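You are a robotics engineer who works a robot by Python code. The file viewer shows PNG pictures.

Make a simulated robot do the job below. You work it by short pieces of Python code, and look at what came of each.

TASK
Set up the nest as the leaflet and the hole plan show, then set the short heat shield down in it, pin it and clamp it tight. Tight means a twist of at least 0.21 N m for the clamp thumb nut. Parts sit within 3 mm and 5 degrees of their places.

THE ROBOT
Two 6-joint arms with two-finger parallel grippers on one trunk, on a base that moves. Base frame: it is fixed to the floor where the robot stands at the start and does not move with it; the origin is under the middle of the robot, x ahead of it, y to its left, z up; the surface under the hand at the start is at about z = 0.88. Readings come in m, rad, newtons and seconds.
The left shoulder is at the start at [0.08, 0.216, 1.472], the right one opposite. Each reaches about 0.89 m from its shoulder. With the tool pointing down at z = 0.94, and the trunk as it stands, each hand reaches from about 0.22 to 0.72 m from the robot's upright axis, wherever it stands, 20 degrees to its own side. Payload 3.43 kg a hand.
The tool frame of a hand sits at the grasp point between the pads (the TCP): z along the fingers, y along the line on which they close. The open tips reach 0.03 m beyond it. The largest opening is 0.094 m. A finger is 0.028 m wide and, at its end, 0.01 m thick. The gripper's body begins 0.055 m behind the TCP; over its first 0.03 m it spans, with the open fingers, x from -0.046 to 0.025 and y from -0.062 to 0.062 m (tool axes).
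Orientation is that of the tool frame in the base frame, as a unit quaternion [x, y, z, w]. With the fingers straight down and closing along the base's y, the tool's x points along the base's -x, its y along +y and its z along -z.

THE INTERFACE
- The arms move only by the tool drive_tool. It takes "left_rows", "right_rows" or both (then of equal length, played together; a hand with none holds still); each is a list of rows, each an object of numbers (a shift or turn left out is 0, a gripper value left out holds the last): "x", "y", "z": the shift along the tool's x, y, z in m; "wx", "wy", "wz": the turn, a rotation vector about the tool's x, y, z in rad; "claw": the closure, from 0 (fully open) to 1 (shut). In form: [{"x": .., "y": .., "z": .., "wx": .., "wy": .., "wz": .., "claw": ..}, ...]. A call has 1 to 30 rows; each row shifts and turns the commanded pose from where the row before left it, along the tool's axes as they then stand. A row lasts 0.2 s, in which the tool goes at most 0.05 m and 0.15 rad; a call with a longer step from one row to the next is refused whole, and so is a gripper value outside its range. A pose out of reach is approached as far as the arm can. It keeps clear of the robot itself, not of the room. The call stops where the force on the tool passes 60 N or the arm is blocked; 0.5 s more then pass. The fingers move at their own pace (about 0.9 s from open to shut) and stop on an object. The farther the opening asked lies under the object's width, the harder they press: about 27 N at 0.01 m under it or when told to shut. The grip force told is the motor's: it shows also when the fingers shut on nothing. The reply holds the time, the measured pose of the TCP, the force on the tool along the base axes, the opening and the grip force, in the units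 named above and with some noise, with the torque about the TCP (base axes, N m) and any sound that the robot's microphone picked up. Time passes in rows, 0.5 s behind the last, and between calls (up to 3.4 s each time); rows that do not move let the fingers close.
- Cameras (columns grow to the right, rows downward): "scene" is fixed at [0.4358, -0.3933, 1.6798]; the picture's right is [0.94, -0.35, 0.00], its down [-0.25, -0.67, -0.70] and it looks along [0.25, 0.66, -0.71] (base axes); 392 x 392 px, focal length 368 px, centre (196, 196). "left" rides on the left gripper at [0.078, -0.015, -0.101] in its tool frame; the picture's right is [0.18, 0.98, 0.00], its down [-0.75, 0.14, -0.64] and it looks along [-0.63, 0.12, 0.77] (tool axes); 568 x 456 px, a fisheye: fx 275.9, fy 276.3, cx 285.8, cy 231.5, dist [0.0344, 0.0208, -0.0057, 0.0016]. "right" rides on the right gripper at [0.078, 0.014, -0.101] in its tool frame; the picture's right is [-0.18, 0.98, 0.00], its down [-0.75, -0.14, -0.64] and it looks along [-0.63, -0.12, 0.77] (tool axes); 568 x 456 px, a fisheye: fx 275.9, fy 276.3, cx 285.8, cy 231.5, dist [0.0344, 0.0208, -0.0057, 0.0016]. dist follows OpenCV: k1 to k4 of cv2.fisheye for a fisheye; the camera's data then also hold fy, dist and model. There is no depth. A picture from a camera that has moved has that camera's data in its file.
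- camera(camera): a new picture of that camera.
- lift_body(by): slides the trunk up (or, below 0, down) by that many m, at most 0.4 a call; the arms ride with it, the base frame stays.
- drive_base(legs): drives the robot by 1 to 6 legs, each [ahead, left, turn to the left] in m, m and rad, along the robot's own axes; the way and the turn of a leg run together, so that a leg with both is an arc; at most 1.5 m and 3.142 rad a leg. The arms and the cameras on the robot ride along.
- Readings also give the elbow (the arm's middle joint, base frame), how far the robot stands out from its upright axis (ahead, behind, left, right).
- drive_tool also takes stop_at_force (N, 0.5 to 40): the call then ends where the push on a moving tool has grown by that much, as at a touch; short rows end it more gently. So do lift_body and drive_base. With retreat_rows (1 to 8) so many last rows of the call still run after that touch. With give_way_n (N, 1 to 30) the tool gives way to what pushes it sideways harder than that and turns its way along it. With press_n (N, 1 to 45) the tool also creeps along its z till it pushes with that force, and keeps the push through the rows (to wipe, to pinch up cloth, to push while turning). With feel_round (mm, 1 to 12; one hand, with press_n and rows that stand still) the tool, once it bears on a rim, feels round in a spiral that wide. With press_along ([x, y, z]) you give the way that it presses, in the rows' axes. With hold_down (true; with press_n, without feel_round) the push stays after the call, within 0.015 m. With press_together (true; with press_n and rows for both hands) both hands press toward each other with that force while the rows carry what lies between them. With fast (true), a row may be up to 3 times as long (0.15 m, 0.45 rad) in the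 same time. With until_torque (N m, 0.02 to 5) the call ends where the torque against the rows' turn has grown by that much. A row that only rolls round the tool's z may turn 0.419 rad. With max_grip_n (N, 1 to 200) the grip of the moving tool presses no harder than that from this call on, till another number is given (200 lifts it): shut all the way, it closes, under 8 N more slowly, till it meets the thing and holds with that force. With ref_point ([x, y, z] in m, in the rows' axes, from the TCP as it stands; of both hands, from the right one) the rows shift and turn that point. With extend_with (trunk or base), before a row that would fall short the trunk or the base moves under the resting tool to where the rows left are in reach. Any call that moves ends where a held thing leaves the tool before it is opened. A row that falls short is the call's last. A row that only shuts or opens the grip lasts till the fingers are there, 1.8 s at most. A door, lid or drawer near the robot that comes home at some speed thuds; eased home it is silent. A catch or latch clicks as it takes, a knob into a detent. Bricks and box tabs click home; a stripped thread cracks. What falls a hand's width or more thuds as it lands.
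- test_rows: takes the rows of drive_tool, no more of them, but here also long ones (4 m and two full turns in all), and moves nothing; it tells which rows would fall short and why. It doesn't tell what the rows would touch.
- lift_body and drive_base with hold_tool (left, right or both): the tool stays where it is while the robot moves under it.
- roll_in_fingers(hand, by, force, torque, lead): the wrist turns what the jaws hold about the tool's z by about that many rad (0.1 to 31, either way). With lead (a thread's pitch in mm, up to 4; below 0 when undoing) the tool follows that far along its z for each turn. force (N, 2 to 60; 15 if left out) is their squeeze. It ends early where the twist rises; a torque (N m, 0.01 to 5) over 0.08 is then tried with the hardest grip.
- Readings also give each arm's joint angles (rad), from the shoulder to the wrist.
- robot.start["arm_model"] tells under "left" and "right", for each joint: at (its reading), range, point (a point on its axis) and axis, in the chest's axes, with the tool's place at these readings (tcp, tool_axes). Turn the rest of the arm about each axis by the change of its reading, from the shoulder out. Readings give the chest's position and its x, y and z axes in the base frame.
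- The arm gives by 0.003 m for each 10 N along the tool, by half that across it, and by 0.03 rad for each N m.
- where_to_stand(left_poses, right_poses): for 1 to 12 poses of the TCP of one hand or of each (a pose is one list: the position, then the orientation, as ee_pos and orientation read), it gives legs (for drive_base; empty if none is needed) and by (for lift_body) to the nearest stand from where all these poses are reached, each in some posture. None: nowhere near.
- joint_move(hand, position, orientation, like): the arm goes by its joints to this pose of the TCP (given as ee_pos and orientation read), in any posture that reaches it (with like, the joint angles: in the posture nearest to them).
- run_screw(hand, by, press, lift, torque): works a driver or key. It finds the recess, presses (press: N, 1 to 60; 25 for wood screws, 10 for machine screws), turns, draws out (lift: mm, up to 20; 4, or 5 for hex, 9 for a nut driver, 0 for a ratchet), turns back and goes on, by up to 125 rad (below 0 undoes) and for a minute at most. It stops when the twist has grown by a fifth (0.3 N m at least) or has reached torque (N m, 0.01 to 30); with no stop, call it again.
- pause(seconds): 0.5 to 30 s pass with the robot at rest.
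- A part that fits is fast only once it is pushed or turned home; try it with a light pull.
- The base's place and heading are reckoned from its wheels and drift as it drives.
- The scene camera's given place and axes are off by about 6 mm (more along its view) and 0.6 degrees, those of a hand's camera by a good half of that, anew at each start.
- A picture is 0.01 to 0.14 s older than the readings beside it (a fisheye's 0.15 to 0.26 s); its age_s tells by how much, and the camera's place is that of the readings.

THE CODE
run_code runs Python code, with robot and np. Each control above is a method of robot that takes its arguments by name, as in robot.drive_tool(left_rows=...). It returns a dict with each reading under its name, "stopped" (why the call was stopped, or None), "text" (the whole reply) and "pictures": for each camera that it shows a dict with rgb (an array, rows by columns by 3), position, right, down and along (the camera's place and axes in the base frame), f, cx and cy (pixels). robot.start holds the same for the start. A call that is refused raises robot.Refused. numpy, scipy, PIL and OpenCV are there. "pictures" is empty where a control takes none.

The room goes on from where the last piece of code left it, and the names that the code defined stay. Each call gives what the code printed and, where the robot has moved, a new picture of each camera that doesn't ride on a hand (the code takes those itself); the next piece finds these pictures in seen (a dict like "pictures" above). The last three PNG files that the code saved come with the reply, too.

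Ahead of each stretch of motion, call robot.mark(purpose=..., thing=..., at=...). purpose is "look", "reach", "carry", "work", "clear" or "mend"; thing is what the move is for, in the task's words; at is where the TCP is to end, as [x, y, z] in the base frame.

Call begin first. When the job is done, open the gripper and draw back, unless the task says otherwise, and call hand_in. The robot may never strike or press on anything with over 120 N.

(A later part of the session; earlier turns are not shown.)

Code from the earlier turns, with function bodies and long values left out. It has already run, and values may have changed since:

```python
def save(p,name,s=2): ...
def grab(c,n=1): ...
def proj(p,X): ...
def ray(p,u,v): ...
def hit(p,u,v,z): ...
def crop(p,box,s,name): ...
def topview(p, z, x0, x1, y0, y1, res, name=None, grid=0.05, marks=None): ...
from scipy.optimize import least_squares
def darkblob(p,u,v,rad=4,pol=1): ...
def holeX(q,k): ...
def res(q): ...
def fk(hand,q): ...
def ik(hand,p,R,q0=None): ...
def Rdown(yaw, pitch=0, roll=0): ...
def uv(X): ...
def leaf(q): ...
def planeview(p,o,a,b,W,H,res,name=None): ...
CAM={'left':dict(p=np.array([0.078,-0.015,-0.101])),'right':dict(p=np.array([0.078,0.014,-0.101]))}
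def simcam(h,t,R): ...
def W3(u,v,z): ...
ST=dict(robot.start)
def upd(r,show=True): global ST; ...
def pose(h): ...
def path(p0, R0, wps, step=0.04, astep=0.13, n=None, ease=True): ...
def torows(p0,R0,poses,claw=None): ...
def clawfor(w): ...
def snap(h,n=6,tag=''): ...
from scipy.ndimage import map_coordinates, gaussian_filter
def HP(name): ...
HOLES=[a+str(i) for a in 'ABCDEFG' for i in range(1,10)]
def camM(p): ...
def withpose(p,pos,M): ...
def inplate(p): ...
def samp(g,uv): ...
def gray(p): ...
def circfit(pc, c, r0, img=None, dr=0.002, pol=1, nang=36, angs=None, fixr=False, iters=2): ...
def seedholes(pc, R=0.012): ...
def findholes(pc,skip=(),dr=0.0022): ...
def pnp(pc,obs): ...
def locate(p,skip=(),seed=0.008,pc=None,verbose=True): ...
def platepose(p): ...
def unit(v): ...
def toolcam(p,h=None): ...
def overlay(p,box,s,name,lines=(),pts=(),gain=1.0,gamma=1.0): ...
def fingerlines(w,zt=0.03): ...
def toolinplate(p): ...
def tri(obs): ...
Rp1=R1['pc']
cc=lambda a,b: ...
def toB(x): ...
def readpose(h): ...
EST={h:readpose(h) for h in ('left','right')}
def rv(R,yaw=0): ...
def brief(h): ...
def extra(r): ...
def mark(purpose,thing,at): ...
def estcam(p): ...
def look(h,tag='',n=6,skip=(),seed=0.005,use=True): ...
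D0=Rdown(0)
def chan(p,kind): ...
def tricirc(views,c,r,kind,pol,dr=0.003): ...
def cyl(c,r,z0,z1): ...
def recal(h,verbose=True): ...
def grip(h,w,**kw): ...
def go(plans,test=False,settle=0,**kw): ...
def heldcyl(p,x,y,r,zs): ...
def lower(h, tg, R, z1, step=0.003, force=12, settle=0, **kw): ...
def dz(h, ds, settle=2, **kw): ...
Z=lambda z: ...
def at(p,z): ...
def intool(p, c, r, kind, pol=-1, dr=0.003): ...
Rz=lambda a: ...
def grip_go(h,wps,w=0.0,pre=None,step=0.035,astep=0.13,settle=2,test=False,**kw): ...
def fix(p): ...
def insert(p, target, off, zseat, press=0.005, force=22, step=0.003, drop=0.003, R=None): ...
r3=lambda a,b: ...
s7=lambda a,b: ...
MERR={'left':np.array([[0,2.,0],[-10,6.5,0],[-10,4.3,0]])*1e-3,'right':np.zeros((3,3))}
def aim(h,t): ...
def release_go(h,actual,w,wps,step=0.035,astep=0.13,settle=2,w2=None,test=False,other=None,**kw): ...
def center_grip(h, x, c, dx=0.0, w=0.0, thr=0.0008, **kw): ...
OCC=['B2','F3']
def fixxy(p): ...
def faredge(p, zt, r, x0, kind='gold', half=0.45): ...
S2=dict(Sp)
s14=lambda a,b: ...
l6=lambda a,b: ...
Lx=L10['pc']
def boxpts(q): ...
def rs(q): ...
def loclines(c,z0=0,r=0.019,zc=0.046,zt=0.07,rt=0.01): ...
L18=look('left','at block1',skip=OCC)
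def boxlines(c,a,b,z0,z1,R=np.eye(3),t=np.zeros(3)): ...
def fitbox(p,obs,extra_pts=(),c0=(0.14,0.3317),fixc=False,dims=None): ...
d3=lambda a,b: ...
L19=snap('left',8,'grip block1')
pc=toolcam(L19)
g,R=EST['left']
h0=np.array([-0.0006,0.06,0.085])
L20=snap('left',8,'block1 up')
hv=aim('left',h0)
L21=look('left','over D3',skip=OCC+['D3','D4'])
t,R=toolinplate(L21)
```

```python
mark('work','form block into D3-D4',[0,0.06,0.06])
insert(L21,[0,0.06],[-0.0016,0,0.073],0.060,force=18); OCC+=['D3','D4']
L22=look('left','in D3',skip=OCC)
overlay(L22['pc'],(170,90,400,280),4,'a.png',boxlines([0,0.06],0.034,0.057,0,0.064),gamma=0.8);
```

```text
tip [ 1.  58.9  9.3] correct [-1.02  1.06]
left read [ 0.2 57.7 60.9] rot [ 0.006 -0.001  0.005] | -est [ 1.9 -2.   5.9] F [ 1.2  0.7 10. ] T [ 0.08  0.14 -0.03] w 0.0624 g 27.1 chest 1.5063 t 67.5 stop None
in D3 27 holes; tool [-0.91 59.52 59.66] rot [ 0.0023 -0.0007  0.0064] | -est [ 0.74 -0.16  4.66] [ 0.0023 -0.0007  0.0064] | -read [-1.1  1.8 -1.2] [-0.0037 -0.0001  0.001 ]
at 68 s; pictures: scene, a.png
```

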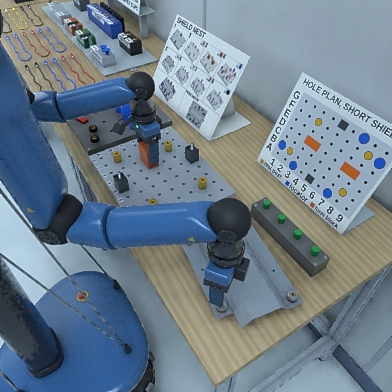

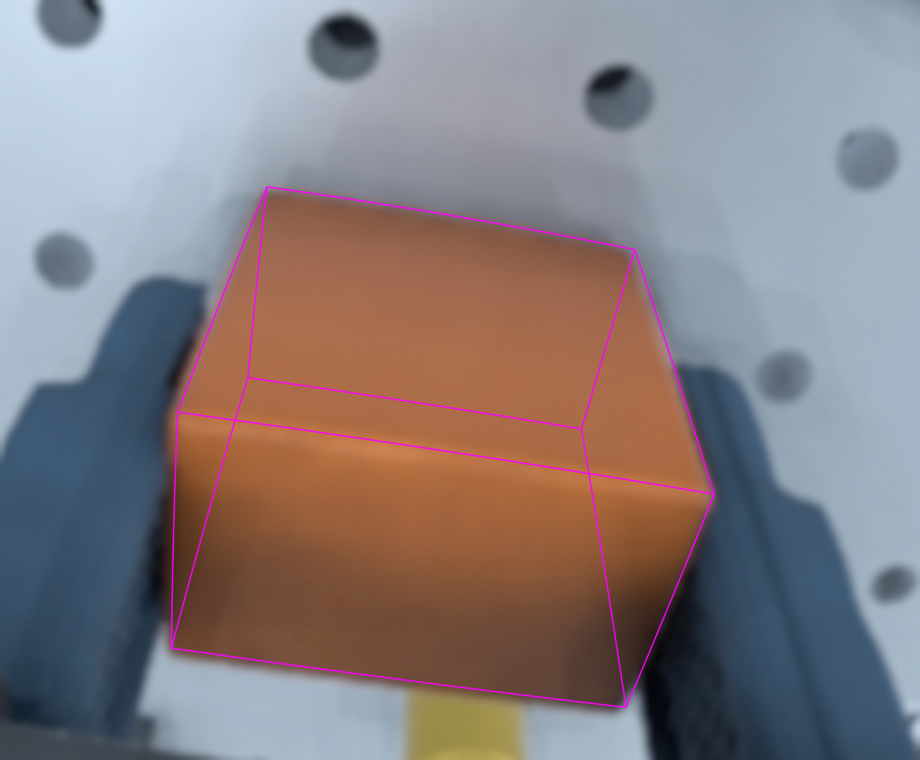

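```python
MERR['left']=np.array([[0,2.5,0],[-2,3.5,0],[0,5.5,0]])*1e-3
fixxy(L22)
p0=EST['left'][0]; c=np.array([0.1405,0.4515,0.052]); g0=at(c,0.048); g=aim('left',g0)
wps=[(at(p0,0.095),D0),(at(p0+[0.015,0.03,0],0.115),D0),(np.array([0.09,0.26,0.12]),D0),(at(g+[-0.004,-0.025,0],0.11),D0),(at(g,0.09),D0),(g,D0)]
mark('reach','form block',g0)
release_go('left',0.0597,0.082,wps,step=0.042); EST['left']=(g0,D0)
L23=snap('left',6,'at block2')
overlay(estcam(L23),(0,0,568,330),3,'a.png',boxlines(c,0.034,0.057,-0.012,0.052));
```

```text
left read [136.6 449.9  48.6] rot [ 0.006 -0.001  0.003] | -est [-2.9 -0.5  2.8] F [ 0.4 -0.5 -0.8] T [-0.02 -0.01 -0.02] w 0.0821 g 0.1 chest 1.5067 t 71.6 stop None
at 72 s; pictures: scene, a.png
```

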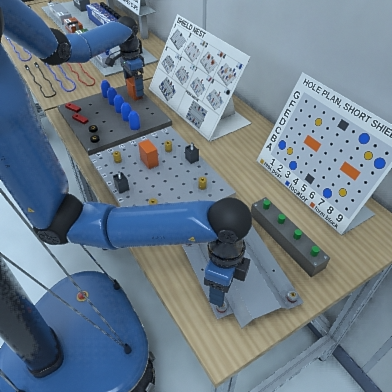

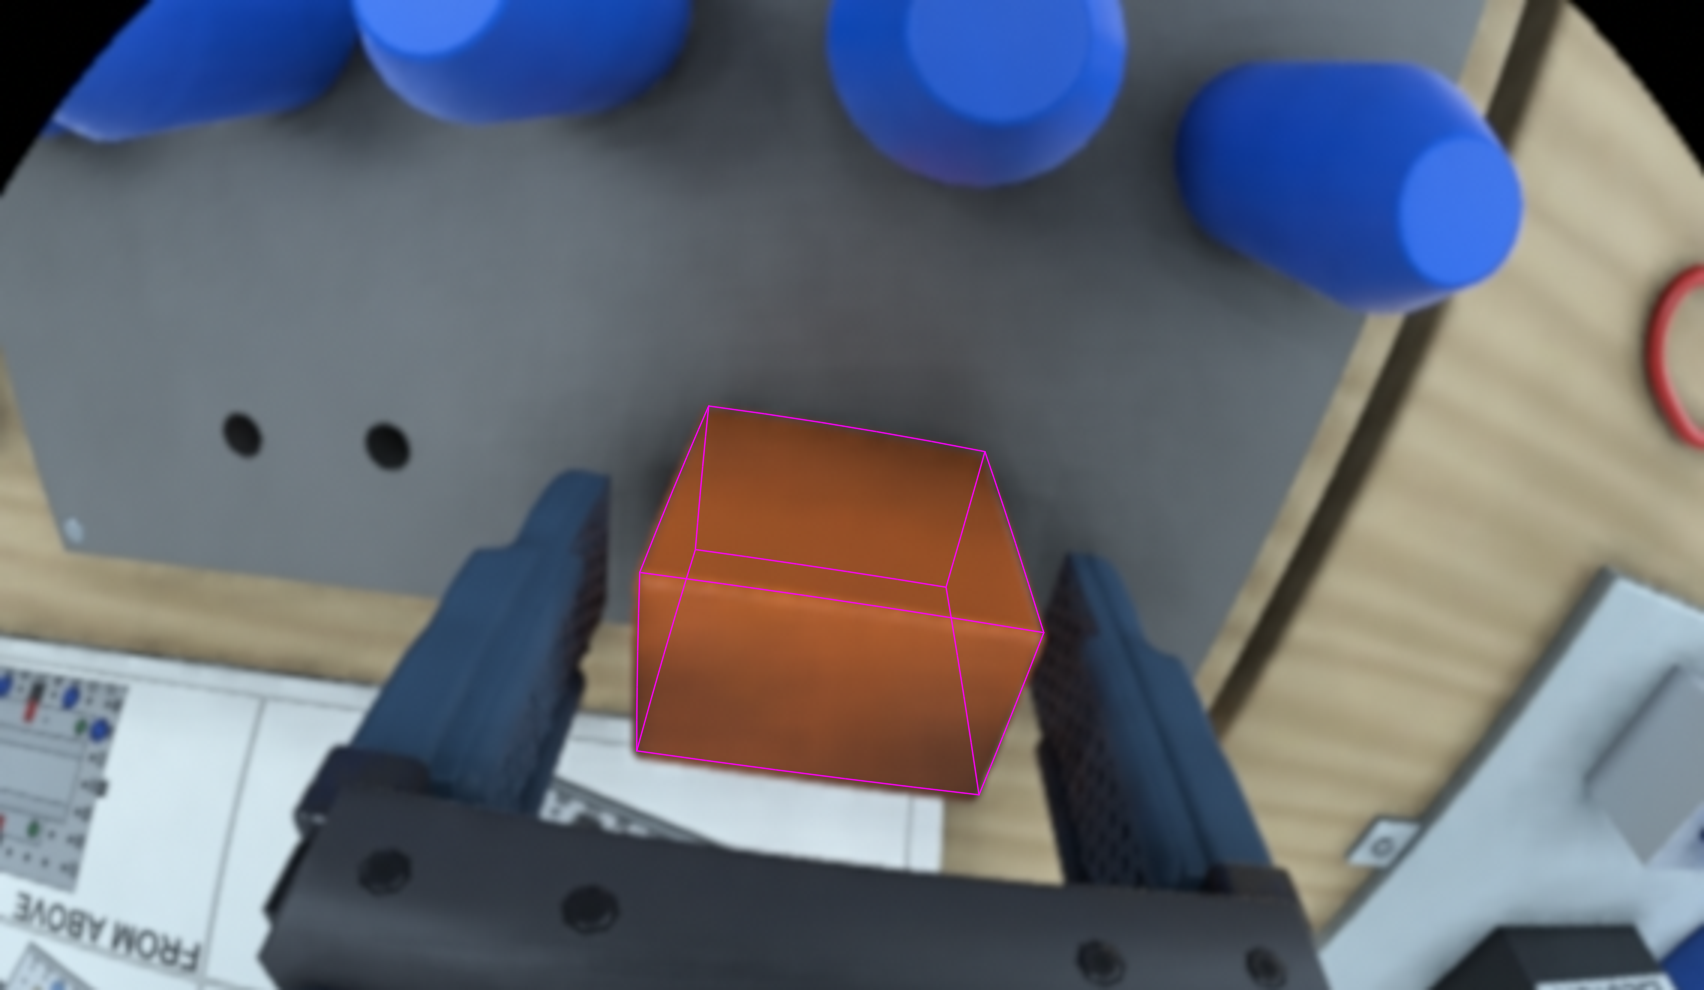

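```python
grip('left',0.0); assert 0.058<ST['left_grip_width']<0.065
g,R=EST['left']; h0=np.array([-0.0005,-0.10,0.084]); hv=aim('left',h0)
mark('carry','form block to D7-D8',h0)
go({'left':dict(wps=[(g+[0,0,0.03],R),(np.array([0.138,0.41,0.108]),D0),(np.array([0.12,0.24,0.122]),D0),(np.array([0.066,0.09,0.124]),D0),(np.array([0.055,-0.025,0.118]),D0),(hv+[0.004,0.005,0.012],D0),(hv,D0)],step=0.04)},settle=2)
EST['left']=(h0,D0)
L24=look('left','over D7',skip=OCC+['D7','D8'])
t,R=toolinplate(L24)
overlay(L24['pc'],(170,90,400,280),5,'a.png',boxlines([-0.0002,0],0.034,0.057,0.06,-0.004,R,t)+cyl(HP('D7'),0.005,0,0)+cyl(HP('D8'),0.005,0,0),gamma=0.8);
```

```text
left read [136.7 449.9  49. ] rot [ 0.006 -0.001  0.003] | -est [-3.8 -1.6  1. ] F [-0.1  1.5  0.7] T [-0.03 -0.    0.02] w 0.0621 g 26.8 chest 1.5067 t 72.9 stop None
left read [ -0.6 -98.9  84.2] rot [ 0.006 -0.001  0.003] | -est [-1.5 -0.6 -2.8] F [ 0.1 -0.2 -1.6] T [ 0.   -0.03 -0.03] w 0.0622 g 27.1 chest 1.5066 t 77.1 stop None
over D7 26 holes; tool [ -0.12 -97.96  83.96] rot [ 0.0015 -0.0003  0.0064] | -est [ 0.38  2.04 -0.04] [ 0.0015 -0.0003  0.0064] | -read [ 0.5  1.  -0.2] [-0.0044  0.0004  0.0029]
at 77 s; pictures: scene, a.png
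```

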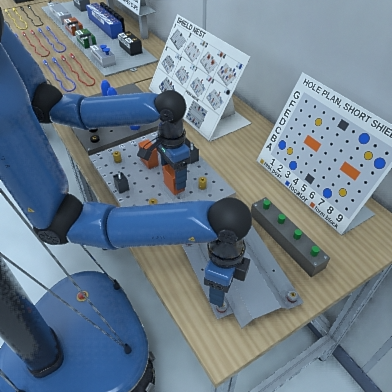

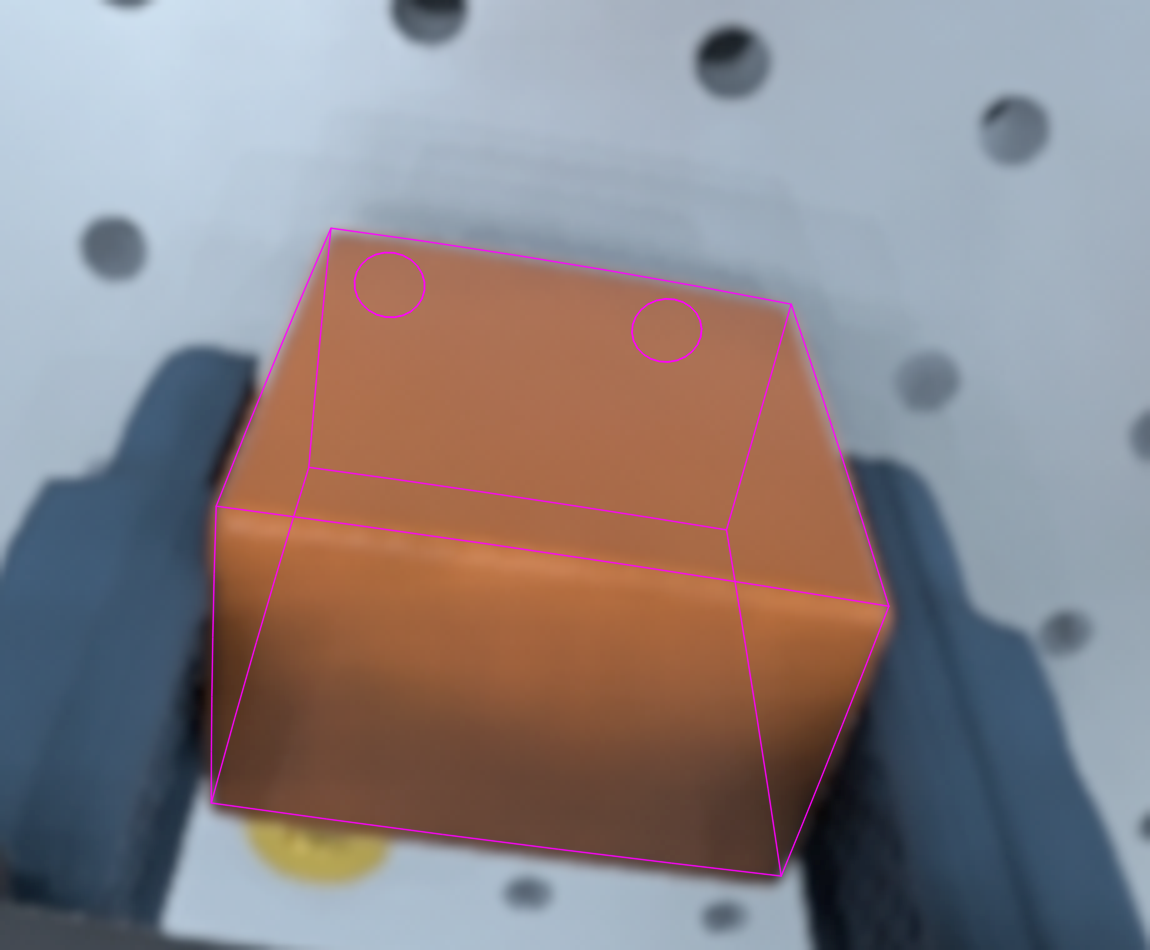

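```python
mark('work','form block into D7-D8',[0,-0.1,0.06])
insert(L24,[0,-0.10],[-0.0003,0,0.073],0.0597,force=18); OCC+=['D7','D8']
L25=look('left','in D7',skip=OCC)
overlay(L25['pc'],(170,90,400,280),4,'a.png',boxlines([0,-0.10],0.034,0.057,0,0.064),gamma=0.8)
e23=withpose(L23,np.array([0.1405,0.4515,0.048])+D0@CAM['left']['p'],Rz(0.006)@D0@CAM['left']['R'])
for z in (0.054,0.056,0.058):
    print(z,circfit(L18['pc'],[0.05,0.387,z],0.0095,chan(L18,'G'),dr=0.004,pol=-1,iters=4)[:2],circfit(e23,[0.05,0.515,z],0.0095,chan(L23,'G'),dr=0.004,pol=-1,iters=4)[:2])
print(tri([(L18['pc'],(1403/3,187/3)),(L21['pc'],(1106/2,566/2)),(S2,s14(328,358))]))
print(tri([(Lx,l6(575,467)),(Rp1,(1121/2,139/2))]))
overlay(L21['pc'],(440,210,568,300),9,'b.png',sum([loclines([0.05,v],-0.012,0.018,0.048,0.068,0.0095) for v in (0.26,0.323,0.386,0.449)],[]));
```

```text
tip [  0.2 -97.8  11. ] correct [-0.2  -2.16]
left read [ 1.000e-01 -1.022e+02  6.030e+01] rot [ 0.006 -0.001  0.003] | -est [ 0.4 -2.1  5.6] F [-1.5  3.8 11.8] T [0.09 0.07 0.01] w 0.0622 g 26.6 chest 1.5066 t 79.7 stop None
in D7 18 holes; tool [  -0.97 -100.45   59.94] rot [ 0.0019 -0.0011  0.0057] | -est [-0.65 -0.34  5.24] [ 0.0019 -0.0011  0.0057] | -read [-1.1  1.7 -0.4] [-0.004  -0.0005  0.0023]
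0.054 (array([0.05113965, 0.38898681, 0.054     ]), np.float64(0.009489543587051136)) (array([0.05116365, 0.51301592, 0.054     ]), np.float64(0.009401092423604061))
0.056 (array([0.05135971, 0.38762844, 0.056     ]), np.float64(0.00929249137189985)) (array([0.0513929, 0.5114669, 0.056    ]), np.float64(0.009193747301033988))
0.058 (array([0.05157884, 0.38626965, 0.058     ]), np.float64(0.009096159981331004)) (array([0.05206392, 0.51505238, 0.058     ]), np.float64(0.012757106828053708))
(array([0.05181381, 0.39222297, 0.04786795]), [array([-2.5,  2.9]), array([1.6, 0.8]), array([-0. ,  0.5])])
(array([0.04970305, 0.26601967, 0.04961092]), [array([-0.1,  0.1]), array([ 0.1, -0.1])])
at 80 s; pictures: scene, a.png, b.png
```

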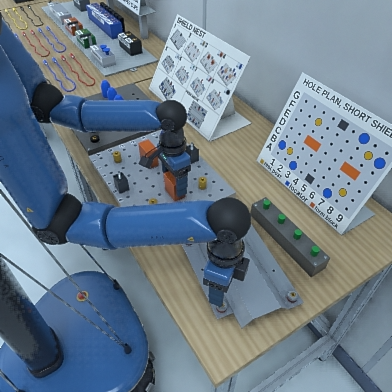

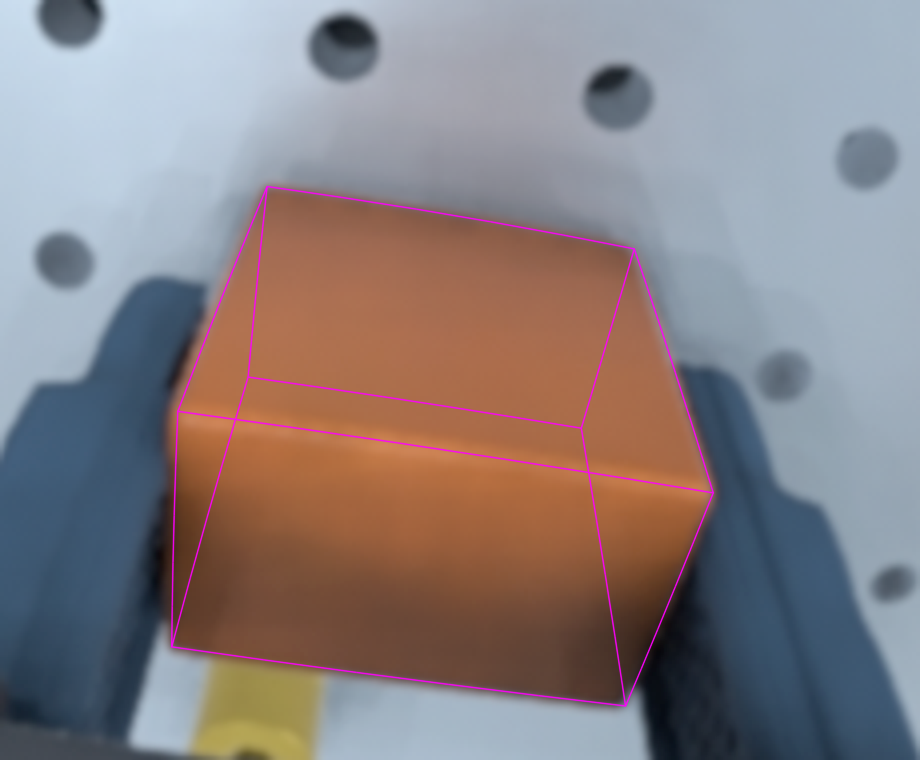

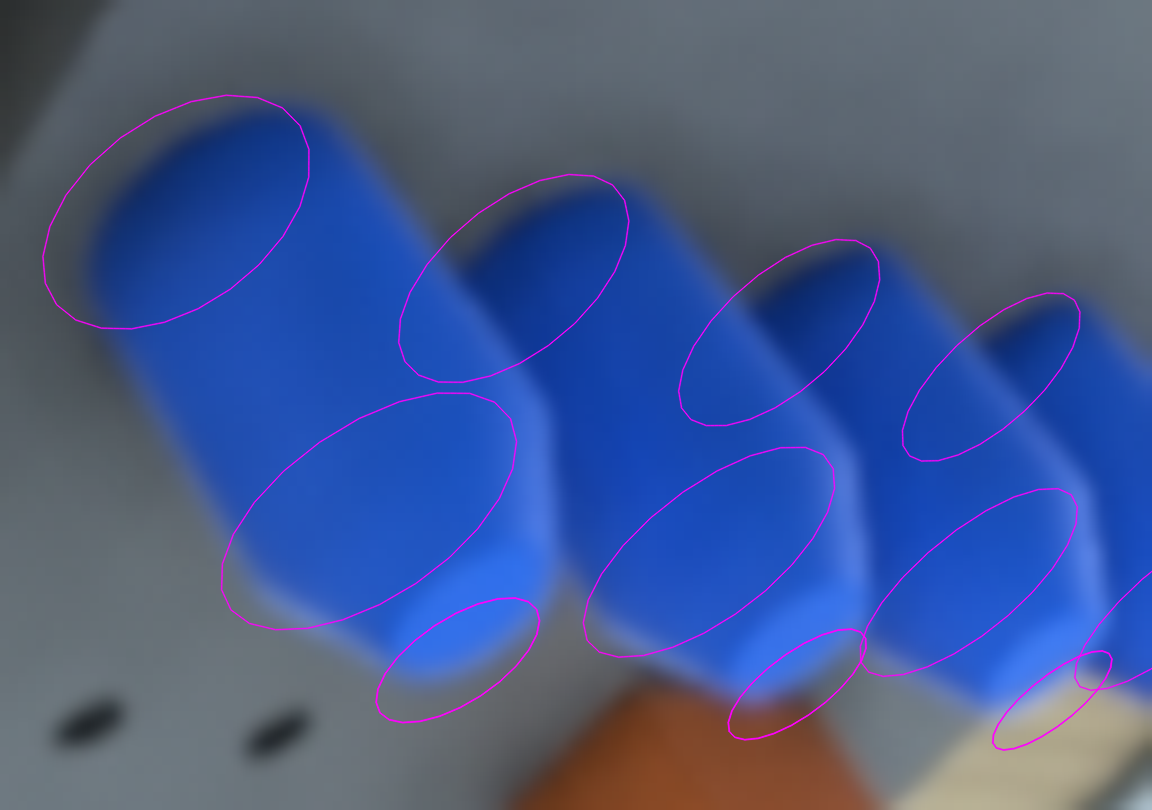

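```python
YL=np.radians(-65); DL=Rdown(YL)
LOCS=[np.array([0.0502,0.267+0.062*i,0.05]) for i in range(5)]
fixxy(L25)
p0=EST['left'][0]; c=LOCS[0]; g0=at(c,0.038); g=aim('left',g0)
wps=[(at(p0,0.098),D0),(at(p0+[0.008,0.03,0],0.116),Rdown(-0.1)),(np.array([0.03,0.1,0.118]),Rdown(-0.65)),(at(g+[-0.002,-0.025,0],0.105),DL),(at(g,0.085),DL),(g,DL)]
mark('reach','locator',g0)
release_go('left',0.0599,0.082,wps,step=0.042,w2=None); EST['left']=(g0,DL)
L26=look('left','at loc1',skip=OCC,seed=0.007)
overlay(L26['pc'] or estcam(L26),(0,0,568,330),3,'a.png',loclines(c,-0.012,0.018,0.046,0.062,0.01));
```

```text
left read [ 46.6 264.4  37.8] rot [ 0.003  0.004 -1.128] | -est [-2.7 -1.5  1.8] F [ 0.1  0.1 -0.6] T [-0.04 -0.01  0.04] w 0.0819 g 0.1 chest 1.5068 t 83.6 stop None
at loc1 11 holes; tool [ 50.   267.78  38.81] rot [-0.0018  0.0055 -1.1264] | -est [-0.2   0.78  0.81] [0.0013 0.0053 0.0081] | -read [3.4 3.4 1. ] [-0.0027  0.0034  0.0016]
at 84 s; pictures: scene, a.png
```

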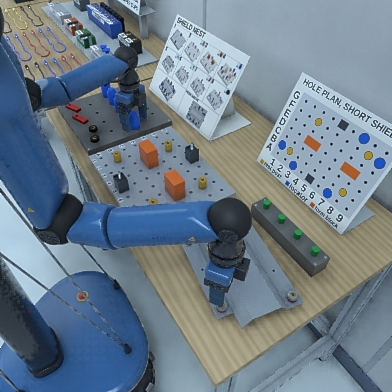

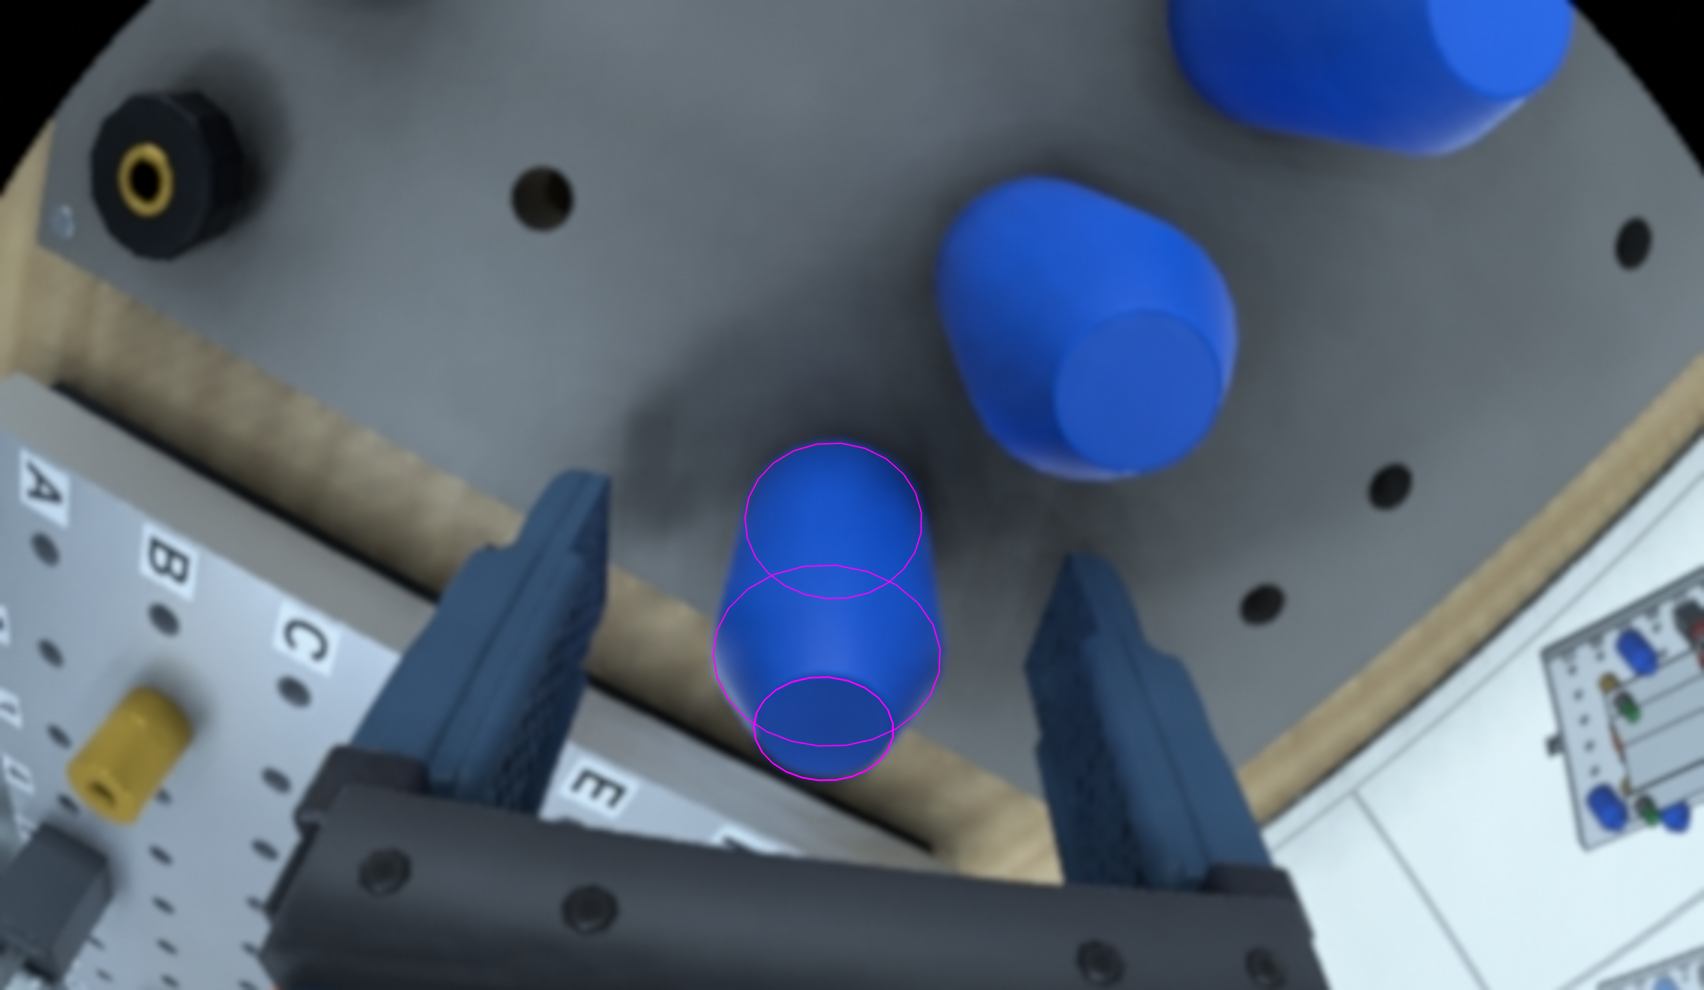

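```python
fix(L26); t,R=toolinplate(L26); xo=(R.T@(c-t))[0]; print(xo)
def heldloc(p,xo,zb):
    t,R=toolinplate(p); an=np.linspace(0,2*np.pi,37)
    return [t+np.stack([xo+r*np.cos(an),r*np.sin(an),0*an+z],1)@R.T for r,z in ((0.0185,zb),(0.0185,zb-0.046),(0.01,zb-0.062))]
def locwps(g,hole,xo,lane):
    h0=at(HP(hole)-DL@[xo,0,0],0.075); hv=aim('left',h0)
    w=[(g+[0,0,0.03],DL),(np.array([g[0]+(lane-g[0])*0.1,g[1]-0.04,0.1]),DL)]
    if hv[1]<0.1: w+=[(np.array([lane,0.14,0.112]),DL)]
    if hv[1]<0: w+=[(np.array([lane,-0.03 if abs(hv[0])>0.1 else -0.09,0.112]),DL)]
    d=w[-1][0]-hv; d[2]=0; d*=0.008/np.linalg.norm(d)
    return w+[(hv+d+[0,0,0.028],DL),(hv,DL)],h0
w,h0=locwps(EST['left'][0],'F9',xo,0.06)
go({'left':dict(wps=w+[(at(h0,0.044),DL)])},test=True)
```

```text
-0.0007510795948334624
15 every row is in reach
at 84 s; pictures: scene
```

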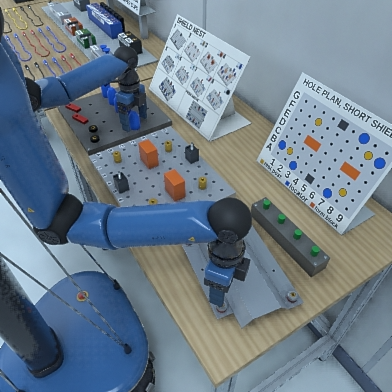

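```python
grip('left',0.0); assert 0.033<ST['left_grip_width']<0.042
mark('carry','locator to F9',h0)
go({'left':dict(wps=w,step=0.04)},settle=2); EST['left']=(h0,DL)
L27=look('left','over F9',skip=OCC+['F9'],seed=0.007)
overlay(L27['pc'],(225,125,330,275),7,'a.png',heldloc(L27,xo,0.0508)+cyl(HP('F9'),0.005,0,0),gamma=0.8); save(L27,'b.png')
```

```text
left read [ 47.  264.3  37.9] rot [ 0.003  0.004 -1.128] | -est [-3.  -3.5 -0.9] F [-0.  -0.5  0.8] T [-0.02  0.02  0.02] w 0.0366 g 27.0 chest 1.5068 t 85.1 stop None
left read [  80.7 -161.8   74.5] rot [ 0.003  0.004 -1.128] | -est [-0.  -4.  -2.8] F [ 0.7  0.5 -0.6] T [-0.01  0.01  0.  ] w 0.0364 g 26.8 chest 1.5067 t 88.5 stop None
over F9 9 holes; tool [  80.81 -159.69   74.97] rot [-4.0000e-03 -6.0000e-04 -1.1249e+00] | -est [ 1.13 -0.37 -0.03] [-0.0035  0.0015  0.0095] | -read [0.1 2.1 0.5] [-0.0076 -0.0004  0.0031]
at 89 s; pictures: scene, a.png, b.png
```

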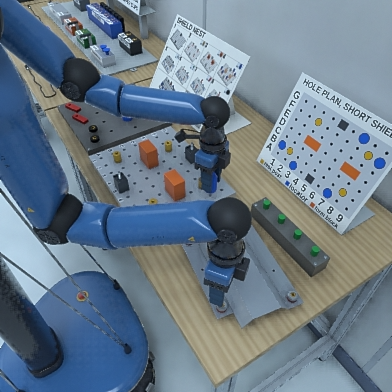

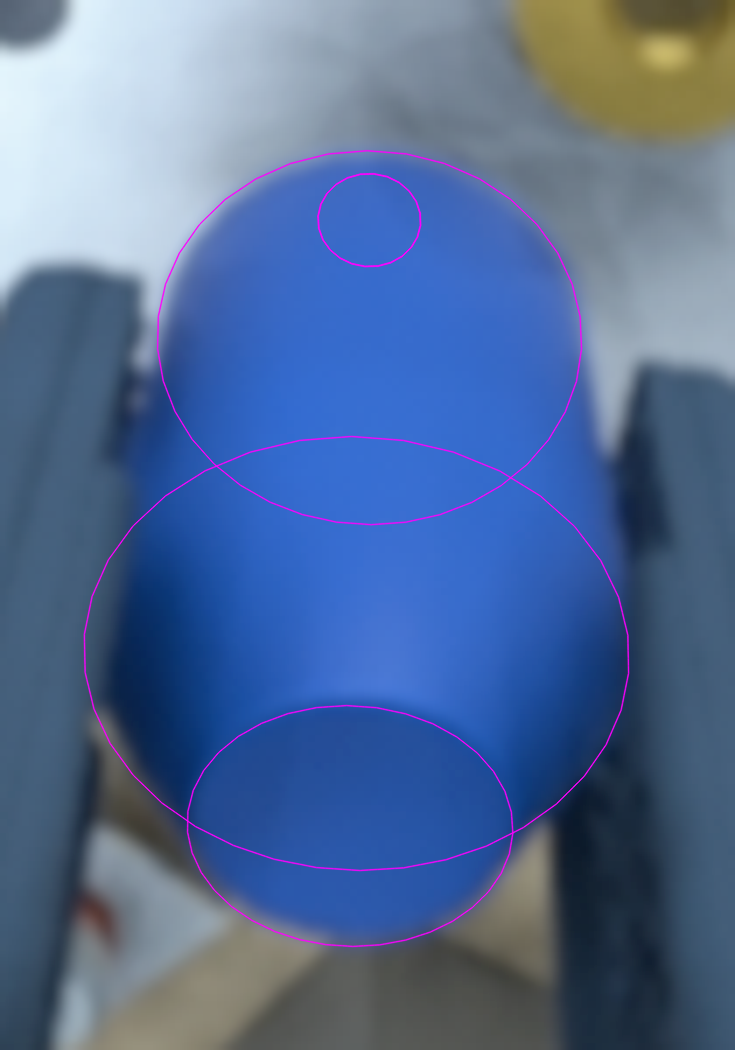

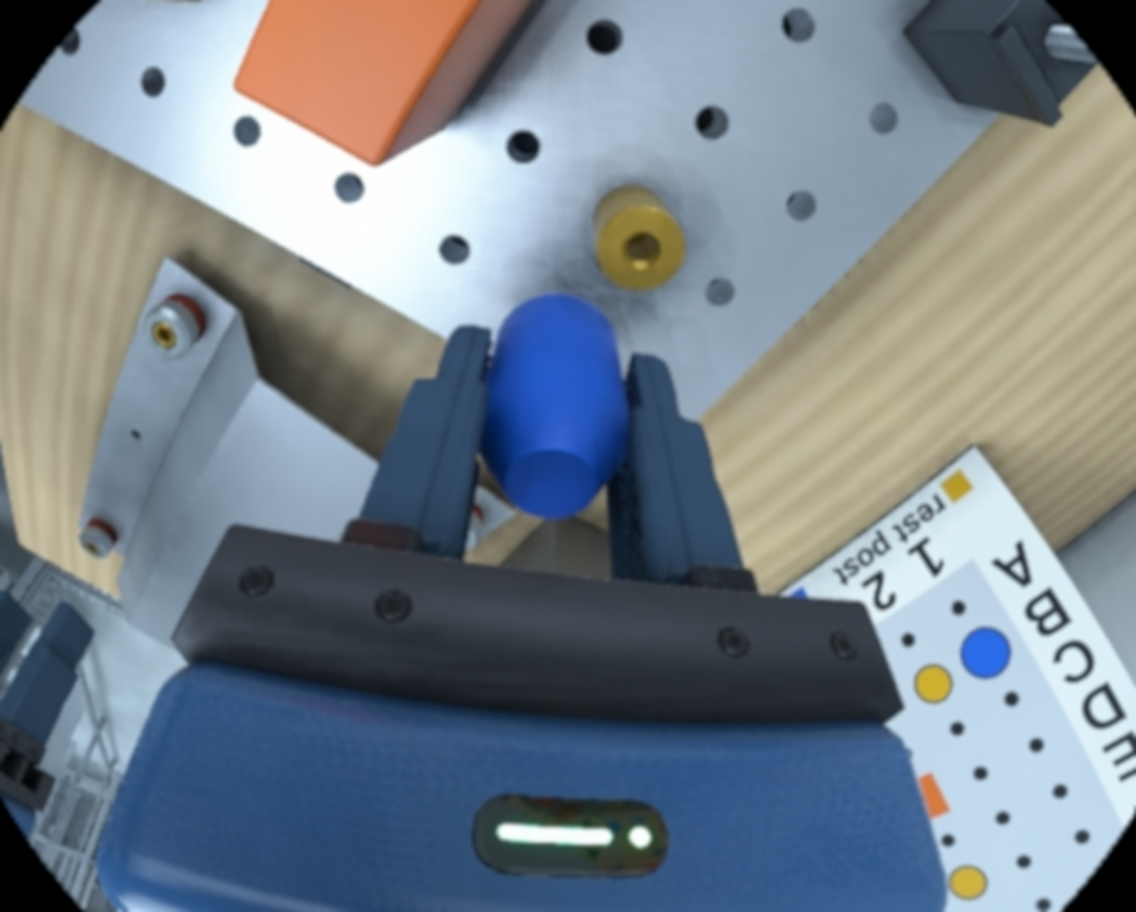

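```python
mark('work','locator into F9',HP('F9')+[0,0,0.05])
insert(L27,HP('F9'),[xo+0.0002,0,0.064],0.0505,force=18); OCC+=['F9']
L28=look('left','in F9',skip=OCC)
overlay(L28['pc'] or estcam(L28),(225,125,330,275),5,'a.png',loclines(HP('F9'),0,0.0185,0.046,0.062,0.01),gamma=0.8);
```

```text
tip [  81.  -160.4   11. ] correct [-0.96  0.42]
left read [  80.8 -162.8   50. ] rot [ 0.003  0.004 -1.128] | -est [ 1.  -3.5  4.5] F [-0.5 -1.1  9.3] T [0.02 0.06 0.01] w 0.0364 g 26.5 chest 1.5062 t 91.1 stop None
few holes 4
at 91 s; pictures: scene, a.png
```

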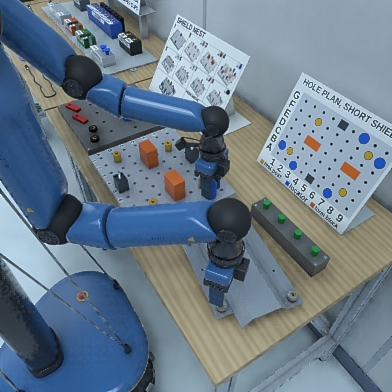

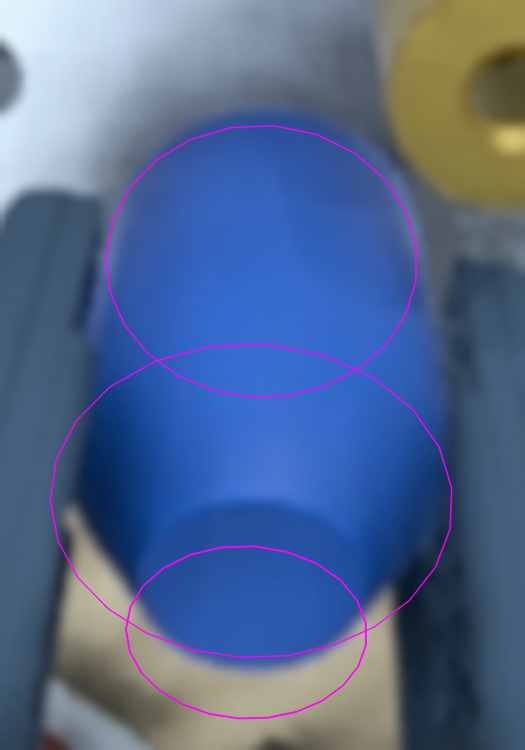

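```python
def estcam(p):
    h=p['hand']; t,R=EST[h]; t=t.copy(); zr=readpose(h)[0][2]
    if zr-t[2]>0.003: t[2]=zr-0.0003
    return withpose(p,t+R@CAM[h]['p'],R@CAM[h]['R'])
L28=look('left','in F9',skip=OCC,seed=0.003)
overlay(L28['pc'] or estcam(L28),(225,125,330,275),5,'a.png',loclines(HP('F9'),0,0.0185,0.046,0.062,0.01),gamma=0.8)
assert abs(toolinplate(L28)[0][2]-0.0505)<0.0012
def fetchloc(i,zs=0.0503,via=()):
    global c,g0
    p0=EST['left'][0]; c=LOCS[i]; g0=at(c,0.038); g=aim('left',g0); d=unit(at(g-p0,0))
    wps=[(at(p0,0.088),DL),(at(p0+d*0.03,0.112),DL)]+[(np.array(v),DL) for v in via]+[(at(g-d*0.025,0.105),DL),(at(g,0.083),DL),(g,DL)]
    mark('reach','locator',g0)
    release_go('left',zs,0.058,wps,step=0.042); EST['left']=(g0,DL)
    p=snap('left',6,'at loc'); return p
def fitloc(p,x0=(0,0),zb=0.05,freez=True):
    # silhouette fit of a locator in the tool frame: base rim (near side), top rim (far side) and both flanks
    pc=toolcam(p); g=chan(p,'blue'); x=np.array([x0[0],x0[1],zb],float)
    def model(x):
        L=[]
        for a in np.linspace(-1.0,1.0,11): n=np.array([np.cos(a),np.sin(a),0]); L.append((np.array([x[0],x[1],x[2]])+0.0185*n,n))
        for a in np.linspace(-0.7,0.7,9): n=np.array([-np.cos(a),np.sin(a),0]); L.append((np.array([x[0],x[1],x[2]-0.062])+0.0098*n,n))
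        return L
    for it in range(4):
        E=[]
        for X,n in model(x):
            s=np.linspace(-0.004,0.004,61); I=gaussian_filter(samp(g,proj(pc,X+s[:,None]*n)),2); G=-np.gradient(I); w=np.clip(G-0.6*G.max(),0,None)
            E.append((proj(pc,X+n*(w*s).sum()/max(w.sum(),1e-9))[0],G.max()))
        def f(y):
            r=[]
            for (X,n),(e,gm) in zip(model(y),E):
                tng=np.cross(n,[0,0,1]); a,b=proj(pc,[X,X+tng*1e-4]); d=unit(b-a); r.append(((e-a)[0]*d[1]-(e-a)[1]*d[0])*(gm>0.8))
            return np.r_[r,(y[2]-zb)/(0.001 if freez else 1e-5)]
        o=least_squares(f,x,loss='soft_l1',f_scale=0.3,x_scale=1e-3); x=o.x
    print('  locator in tool',(x*1000).round(2),'rms',np.sqrt(np.mean(o.fun**2)).round(2)); return x
fitloc(L26); fitloc(L27)
fixxy(L28)
L29=fetchloc(1); x=fitloc(L29)
overlay(toolcam(L29),(170,90,400,290),4,'b.png',[l*[1,1,-1] for l in loclines(x,-x[2],0.0185,0.046,0.062,0.01)]);
```

```text
in F9 6 holes; tool [  79.57 -159.63   49.6 ] rot [-2.6000e-03  2.0000e-04 -1.1249e+00] | -est [-0.29 -0.35  4.1 ] [-0.0019  0.0015  0.0096] | -read [-1.3  3.2 -0.4] [-0.006  -0.0004  0.0031]
  locator in tool [-1.59  0.24 52.07] rms 0.48
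  locator in tool [-1.57  0.5  52.01] rms 0.48
left read [ 48.8 327.1  37.2] rot [ 0.     0.004 -1.128] | -est [-0.2 -0.1  1.9] F [0.2 0.5 0.1] T [ 0.    0.01 -0.04] w 0.0584 g 0.0 chest 1.5064 t 95.6 stop None
  locator in tool [-1.34  0.43 51.29] rms 0.31
at 96 s; pictures: scene, a.png, b.png
```

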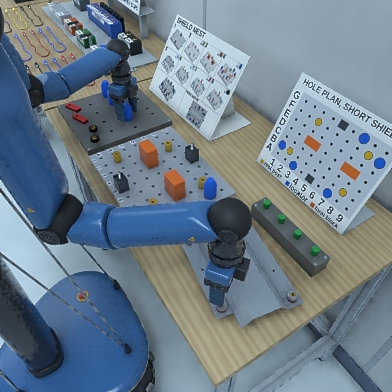

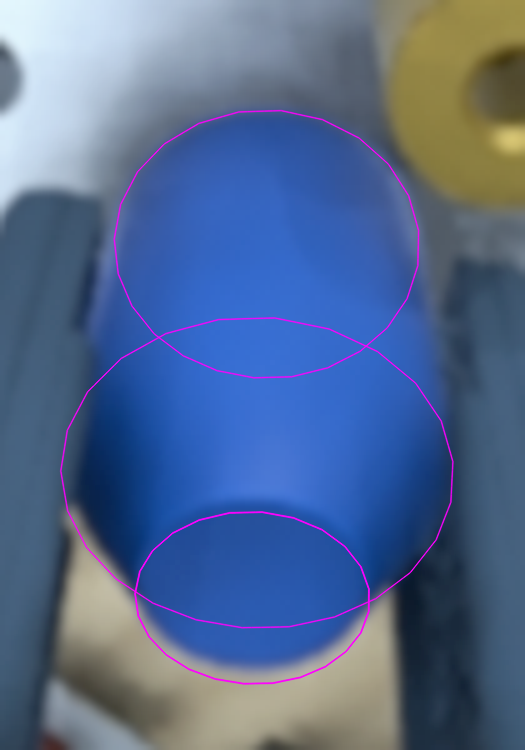

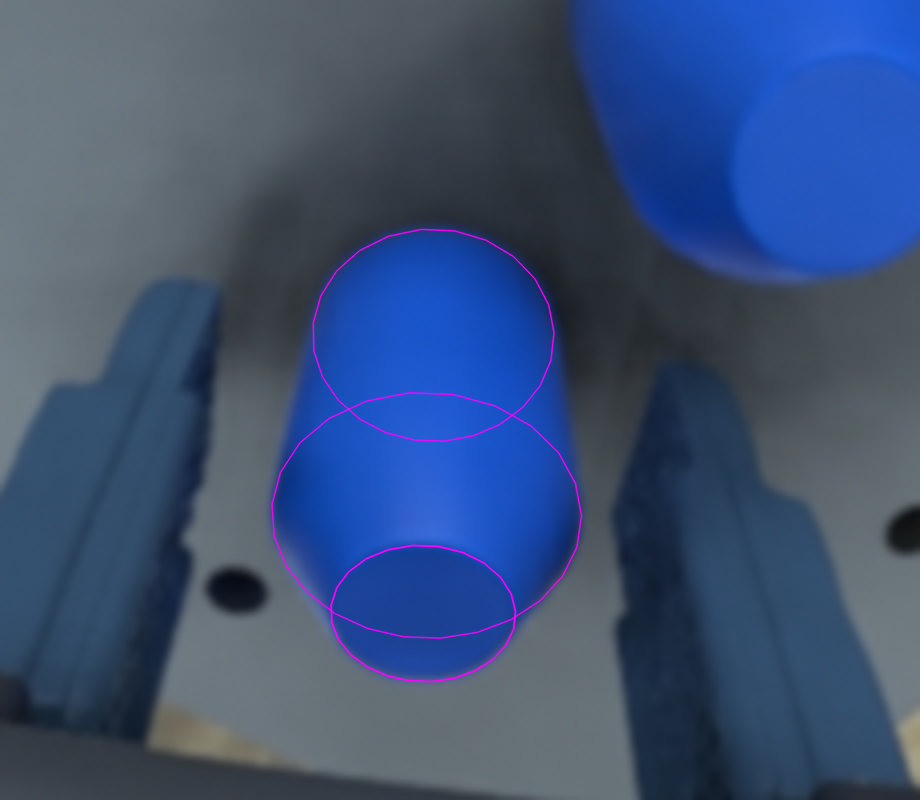

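```python
def carryloc(x,hole,lane,wps=None):
    global xo
    xo=center_grip('left',np.array([x[0]+0.0008,x[1]-0.0004,0]),c); assert 0.035<ST['left_grip_width']<0.038
    w,h0=locwps(EST['left'][0],hole,xo,lane)
    if wps is not None: w=w[:1]+[(np.array(v),DL) for v in wps]+w[-2:]
    mark('carry','locator to '+hole,h0)
    go({'left':dict(wps=w,step=0.04)},settle=2); EST['left']=(h0,DL)
    p=look('left','over '+hole,skip=OCC+[hole],seed=0.006); return p
def seatloc(p,hole):
    x=fitloc(p); zs=x[2]-0.0018
    mark('work','locator into '+hole,HP(hole)+[0,0,0.05])
    insert(p,HP(hole),[x[0]+0.0009,0.0001,zs+0.014],zs,force=18); OCC.append(hole)
    q=look('left','in '+hole,skip=OCC,seed=0.003)
    overlay(q['pc'] or estcam(q),(225,125,330,275),5,'a.png',loclines(HP(hole),0,0.0185,0.046,0.062,0.01),gamma=0.8); return q
L30=carryloc(x,'G7',0.06); assert len(L30['pc']['obs'])>=8
L31=seatloc(L30,'G7')
```

```text
left read [ 49.2 327.2  37.2] rot [ 0.003  0.004 -1.128] | -est [-0.7 -2.3 -0.8] F [ 0.  -0.8 -0.6] T [-0.01 -0.01  0.  ] w 0.0364 g 26.1 chest 1.5064 t 97.1 stop None
left read [119.1 -82.2  74.9] rot [ 0.     0.004 -1.128] | -est [-1.7 -4.3 -2.3] F [-0.8  0.2 -0.8] T [ 0.01 -0.01  0.  ] w 0.0366 g 26.7 chest 1.5074 t 100.4 stop None
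over G7 6 holes; tool [121.02 -79.47  73.58] rot [-0.0041  0.012  -1.1244] | -est [ 1.25  0.03 -1.42] [0.0028 0.0116 0.01  ] | -read [ 1.9  2.7 -1.3] [0.0003 0.0085 0.0036]
Traceback (most recent call last):
  File "code52", line 16, in <module>
    L30=carryloc(x,'G7',0.06); assert len(L30['pc']['obs'])>=8
                                      ^^^^^^^^^^^^^^^^^^^^^^^^
AssertionError
at 100 s; pictures: scene
```

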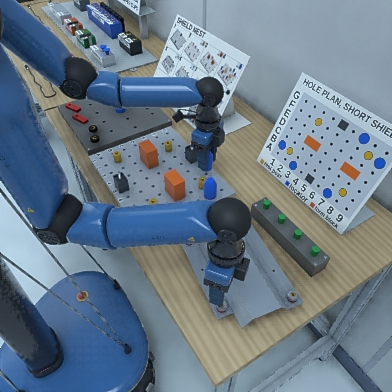

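```python
pc=L30['pc']; print(pc['obs'])
overlay(pc,(0,0,568,300),3,'a.png',sum([cyl(HP(h),0.005,0,0) for h in HOLES if h not in OCC and int(h[1])>=4 and h[0]>='C'],[]),gamma=0.8);
```

```text
{'E6': (array([205.01498553,  39.6947842 ]), np.float64(0.004883121402297354), 0.03600069245576979), 'E8': (array([151.99012225, 144.49113226]), np.float64(0.004806286073716114), 0.04732401073921805), 'E9': (array([135.70752357, 185.42545317]), np.float64(0.004692736346523701), 0.06158891684661706), 'F5': (array([302.28688647,  20.24063952]), np.float64(0.004799072061136884), 0.10979065609332866), 'F7': (array([227.28542781, 126.63725714]), np.float64(0.004883452368371195), 0.04225509262807761), 'G6': (array([314.71305314, 112.53493847]), np.float64(0.0049275980865641725), 0.07217702138920548)}
at 100 s; pictures: a.png
```

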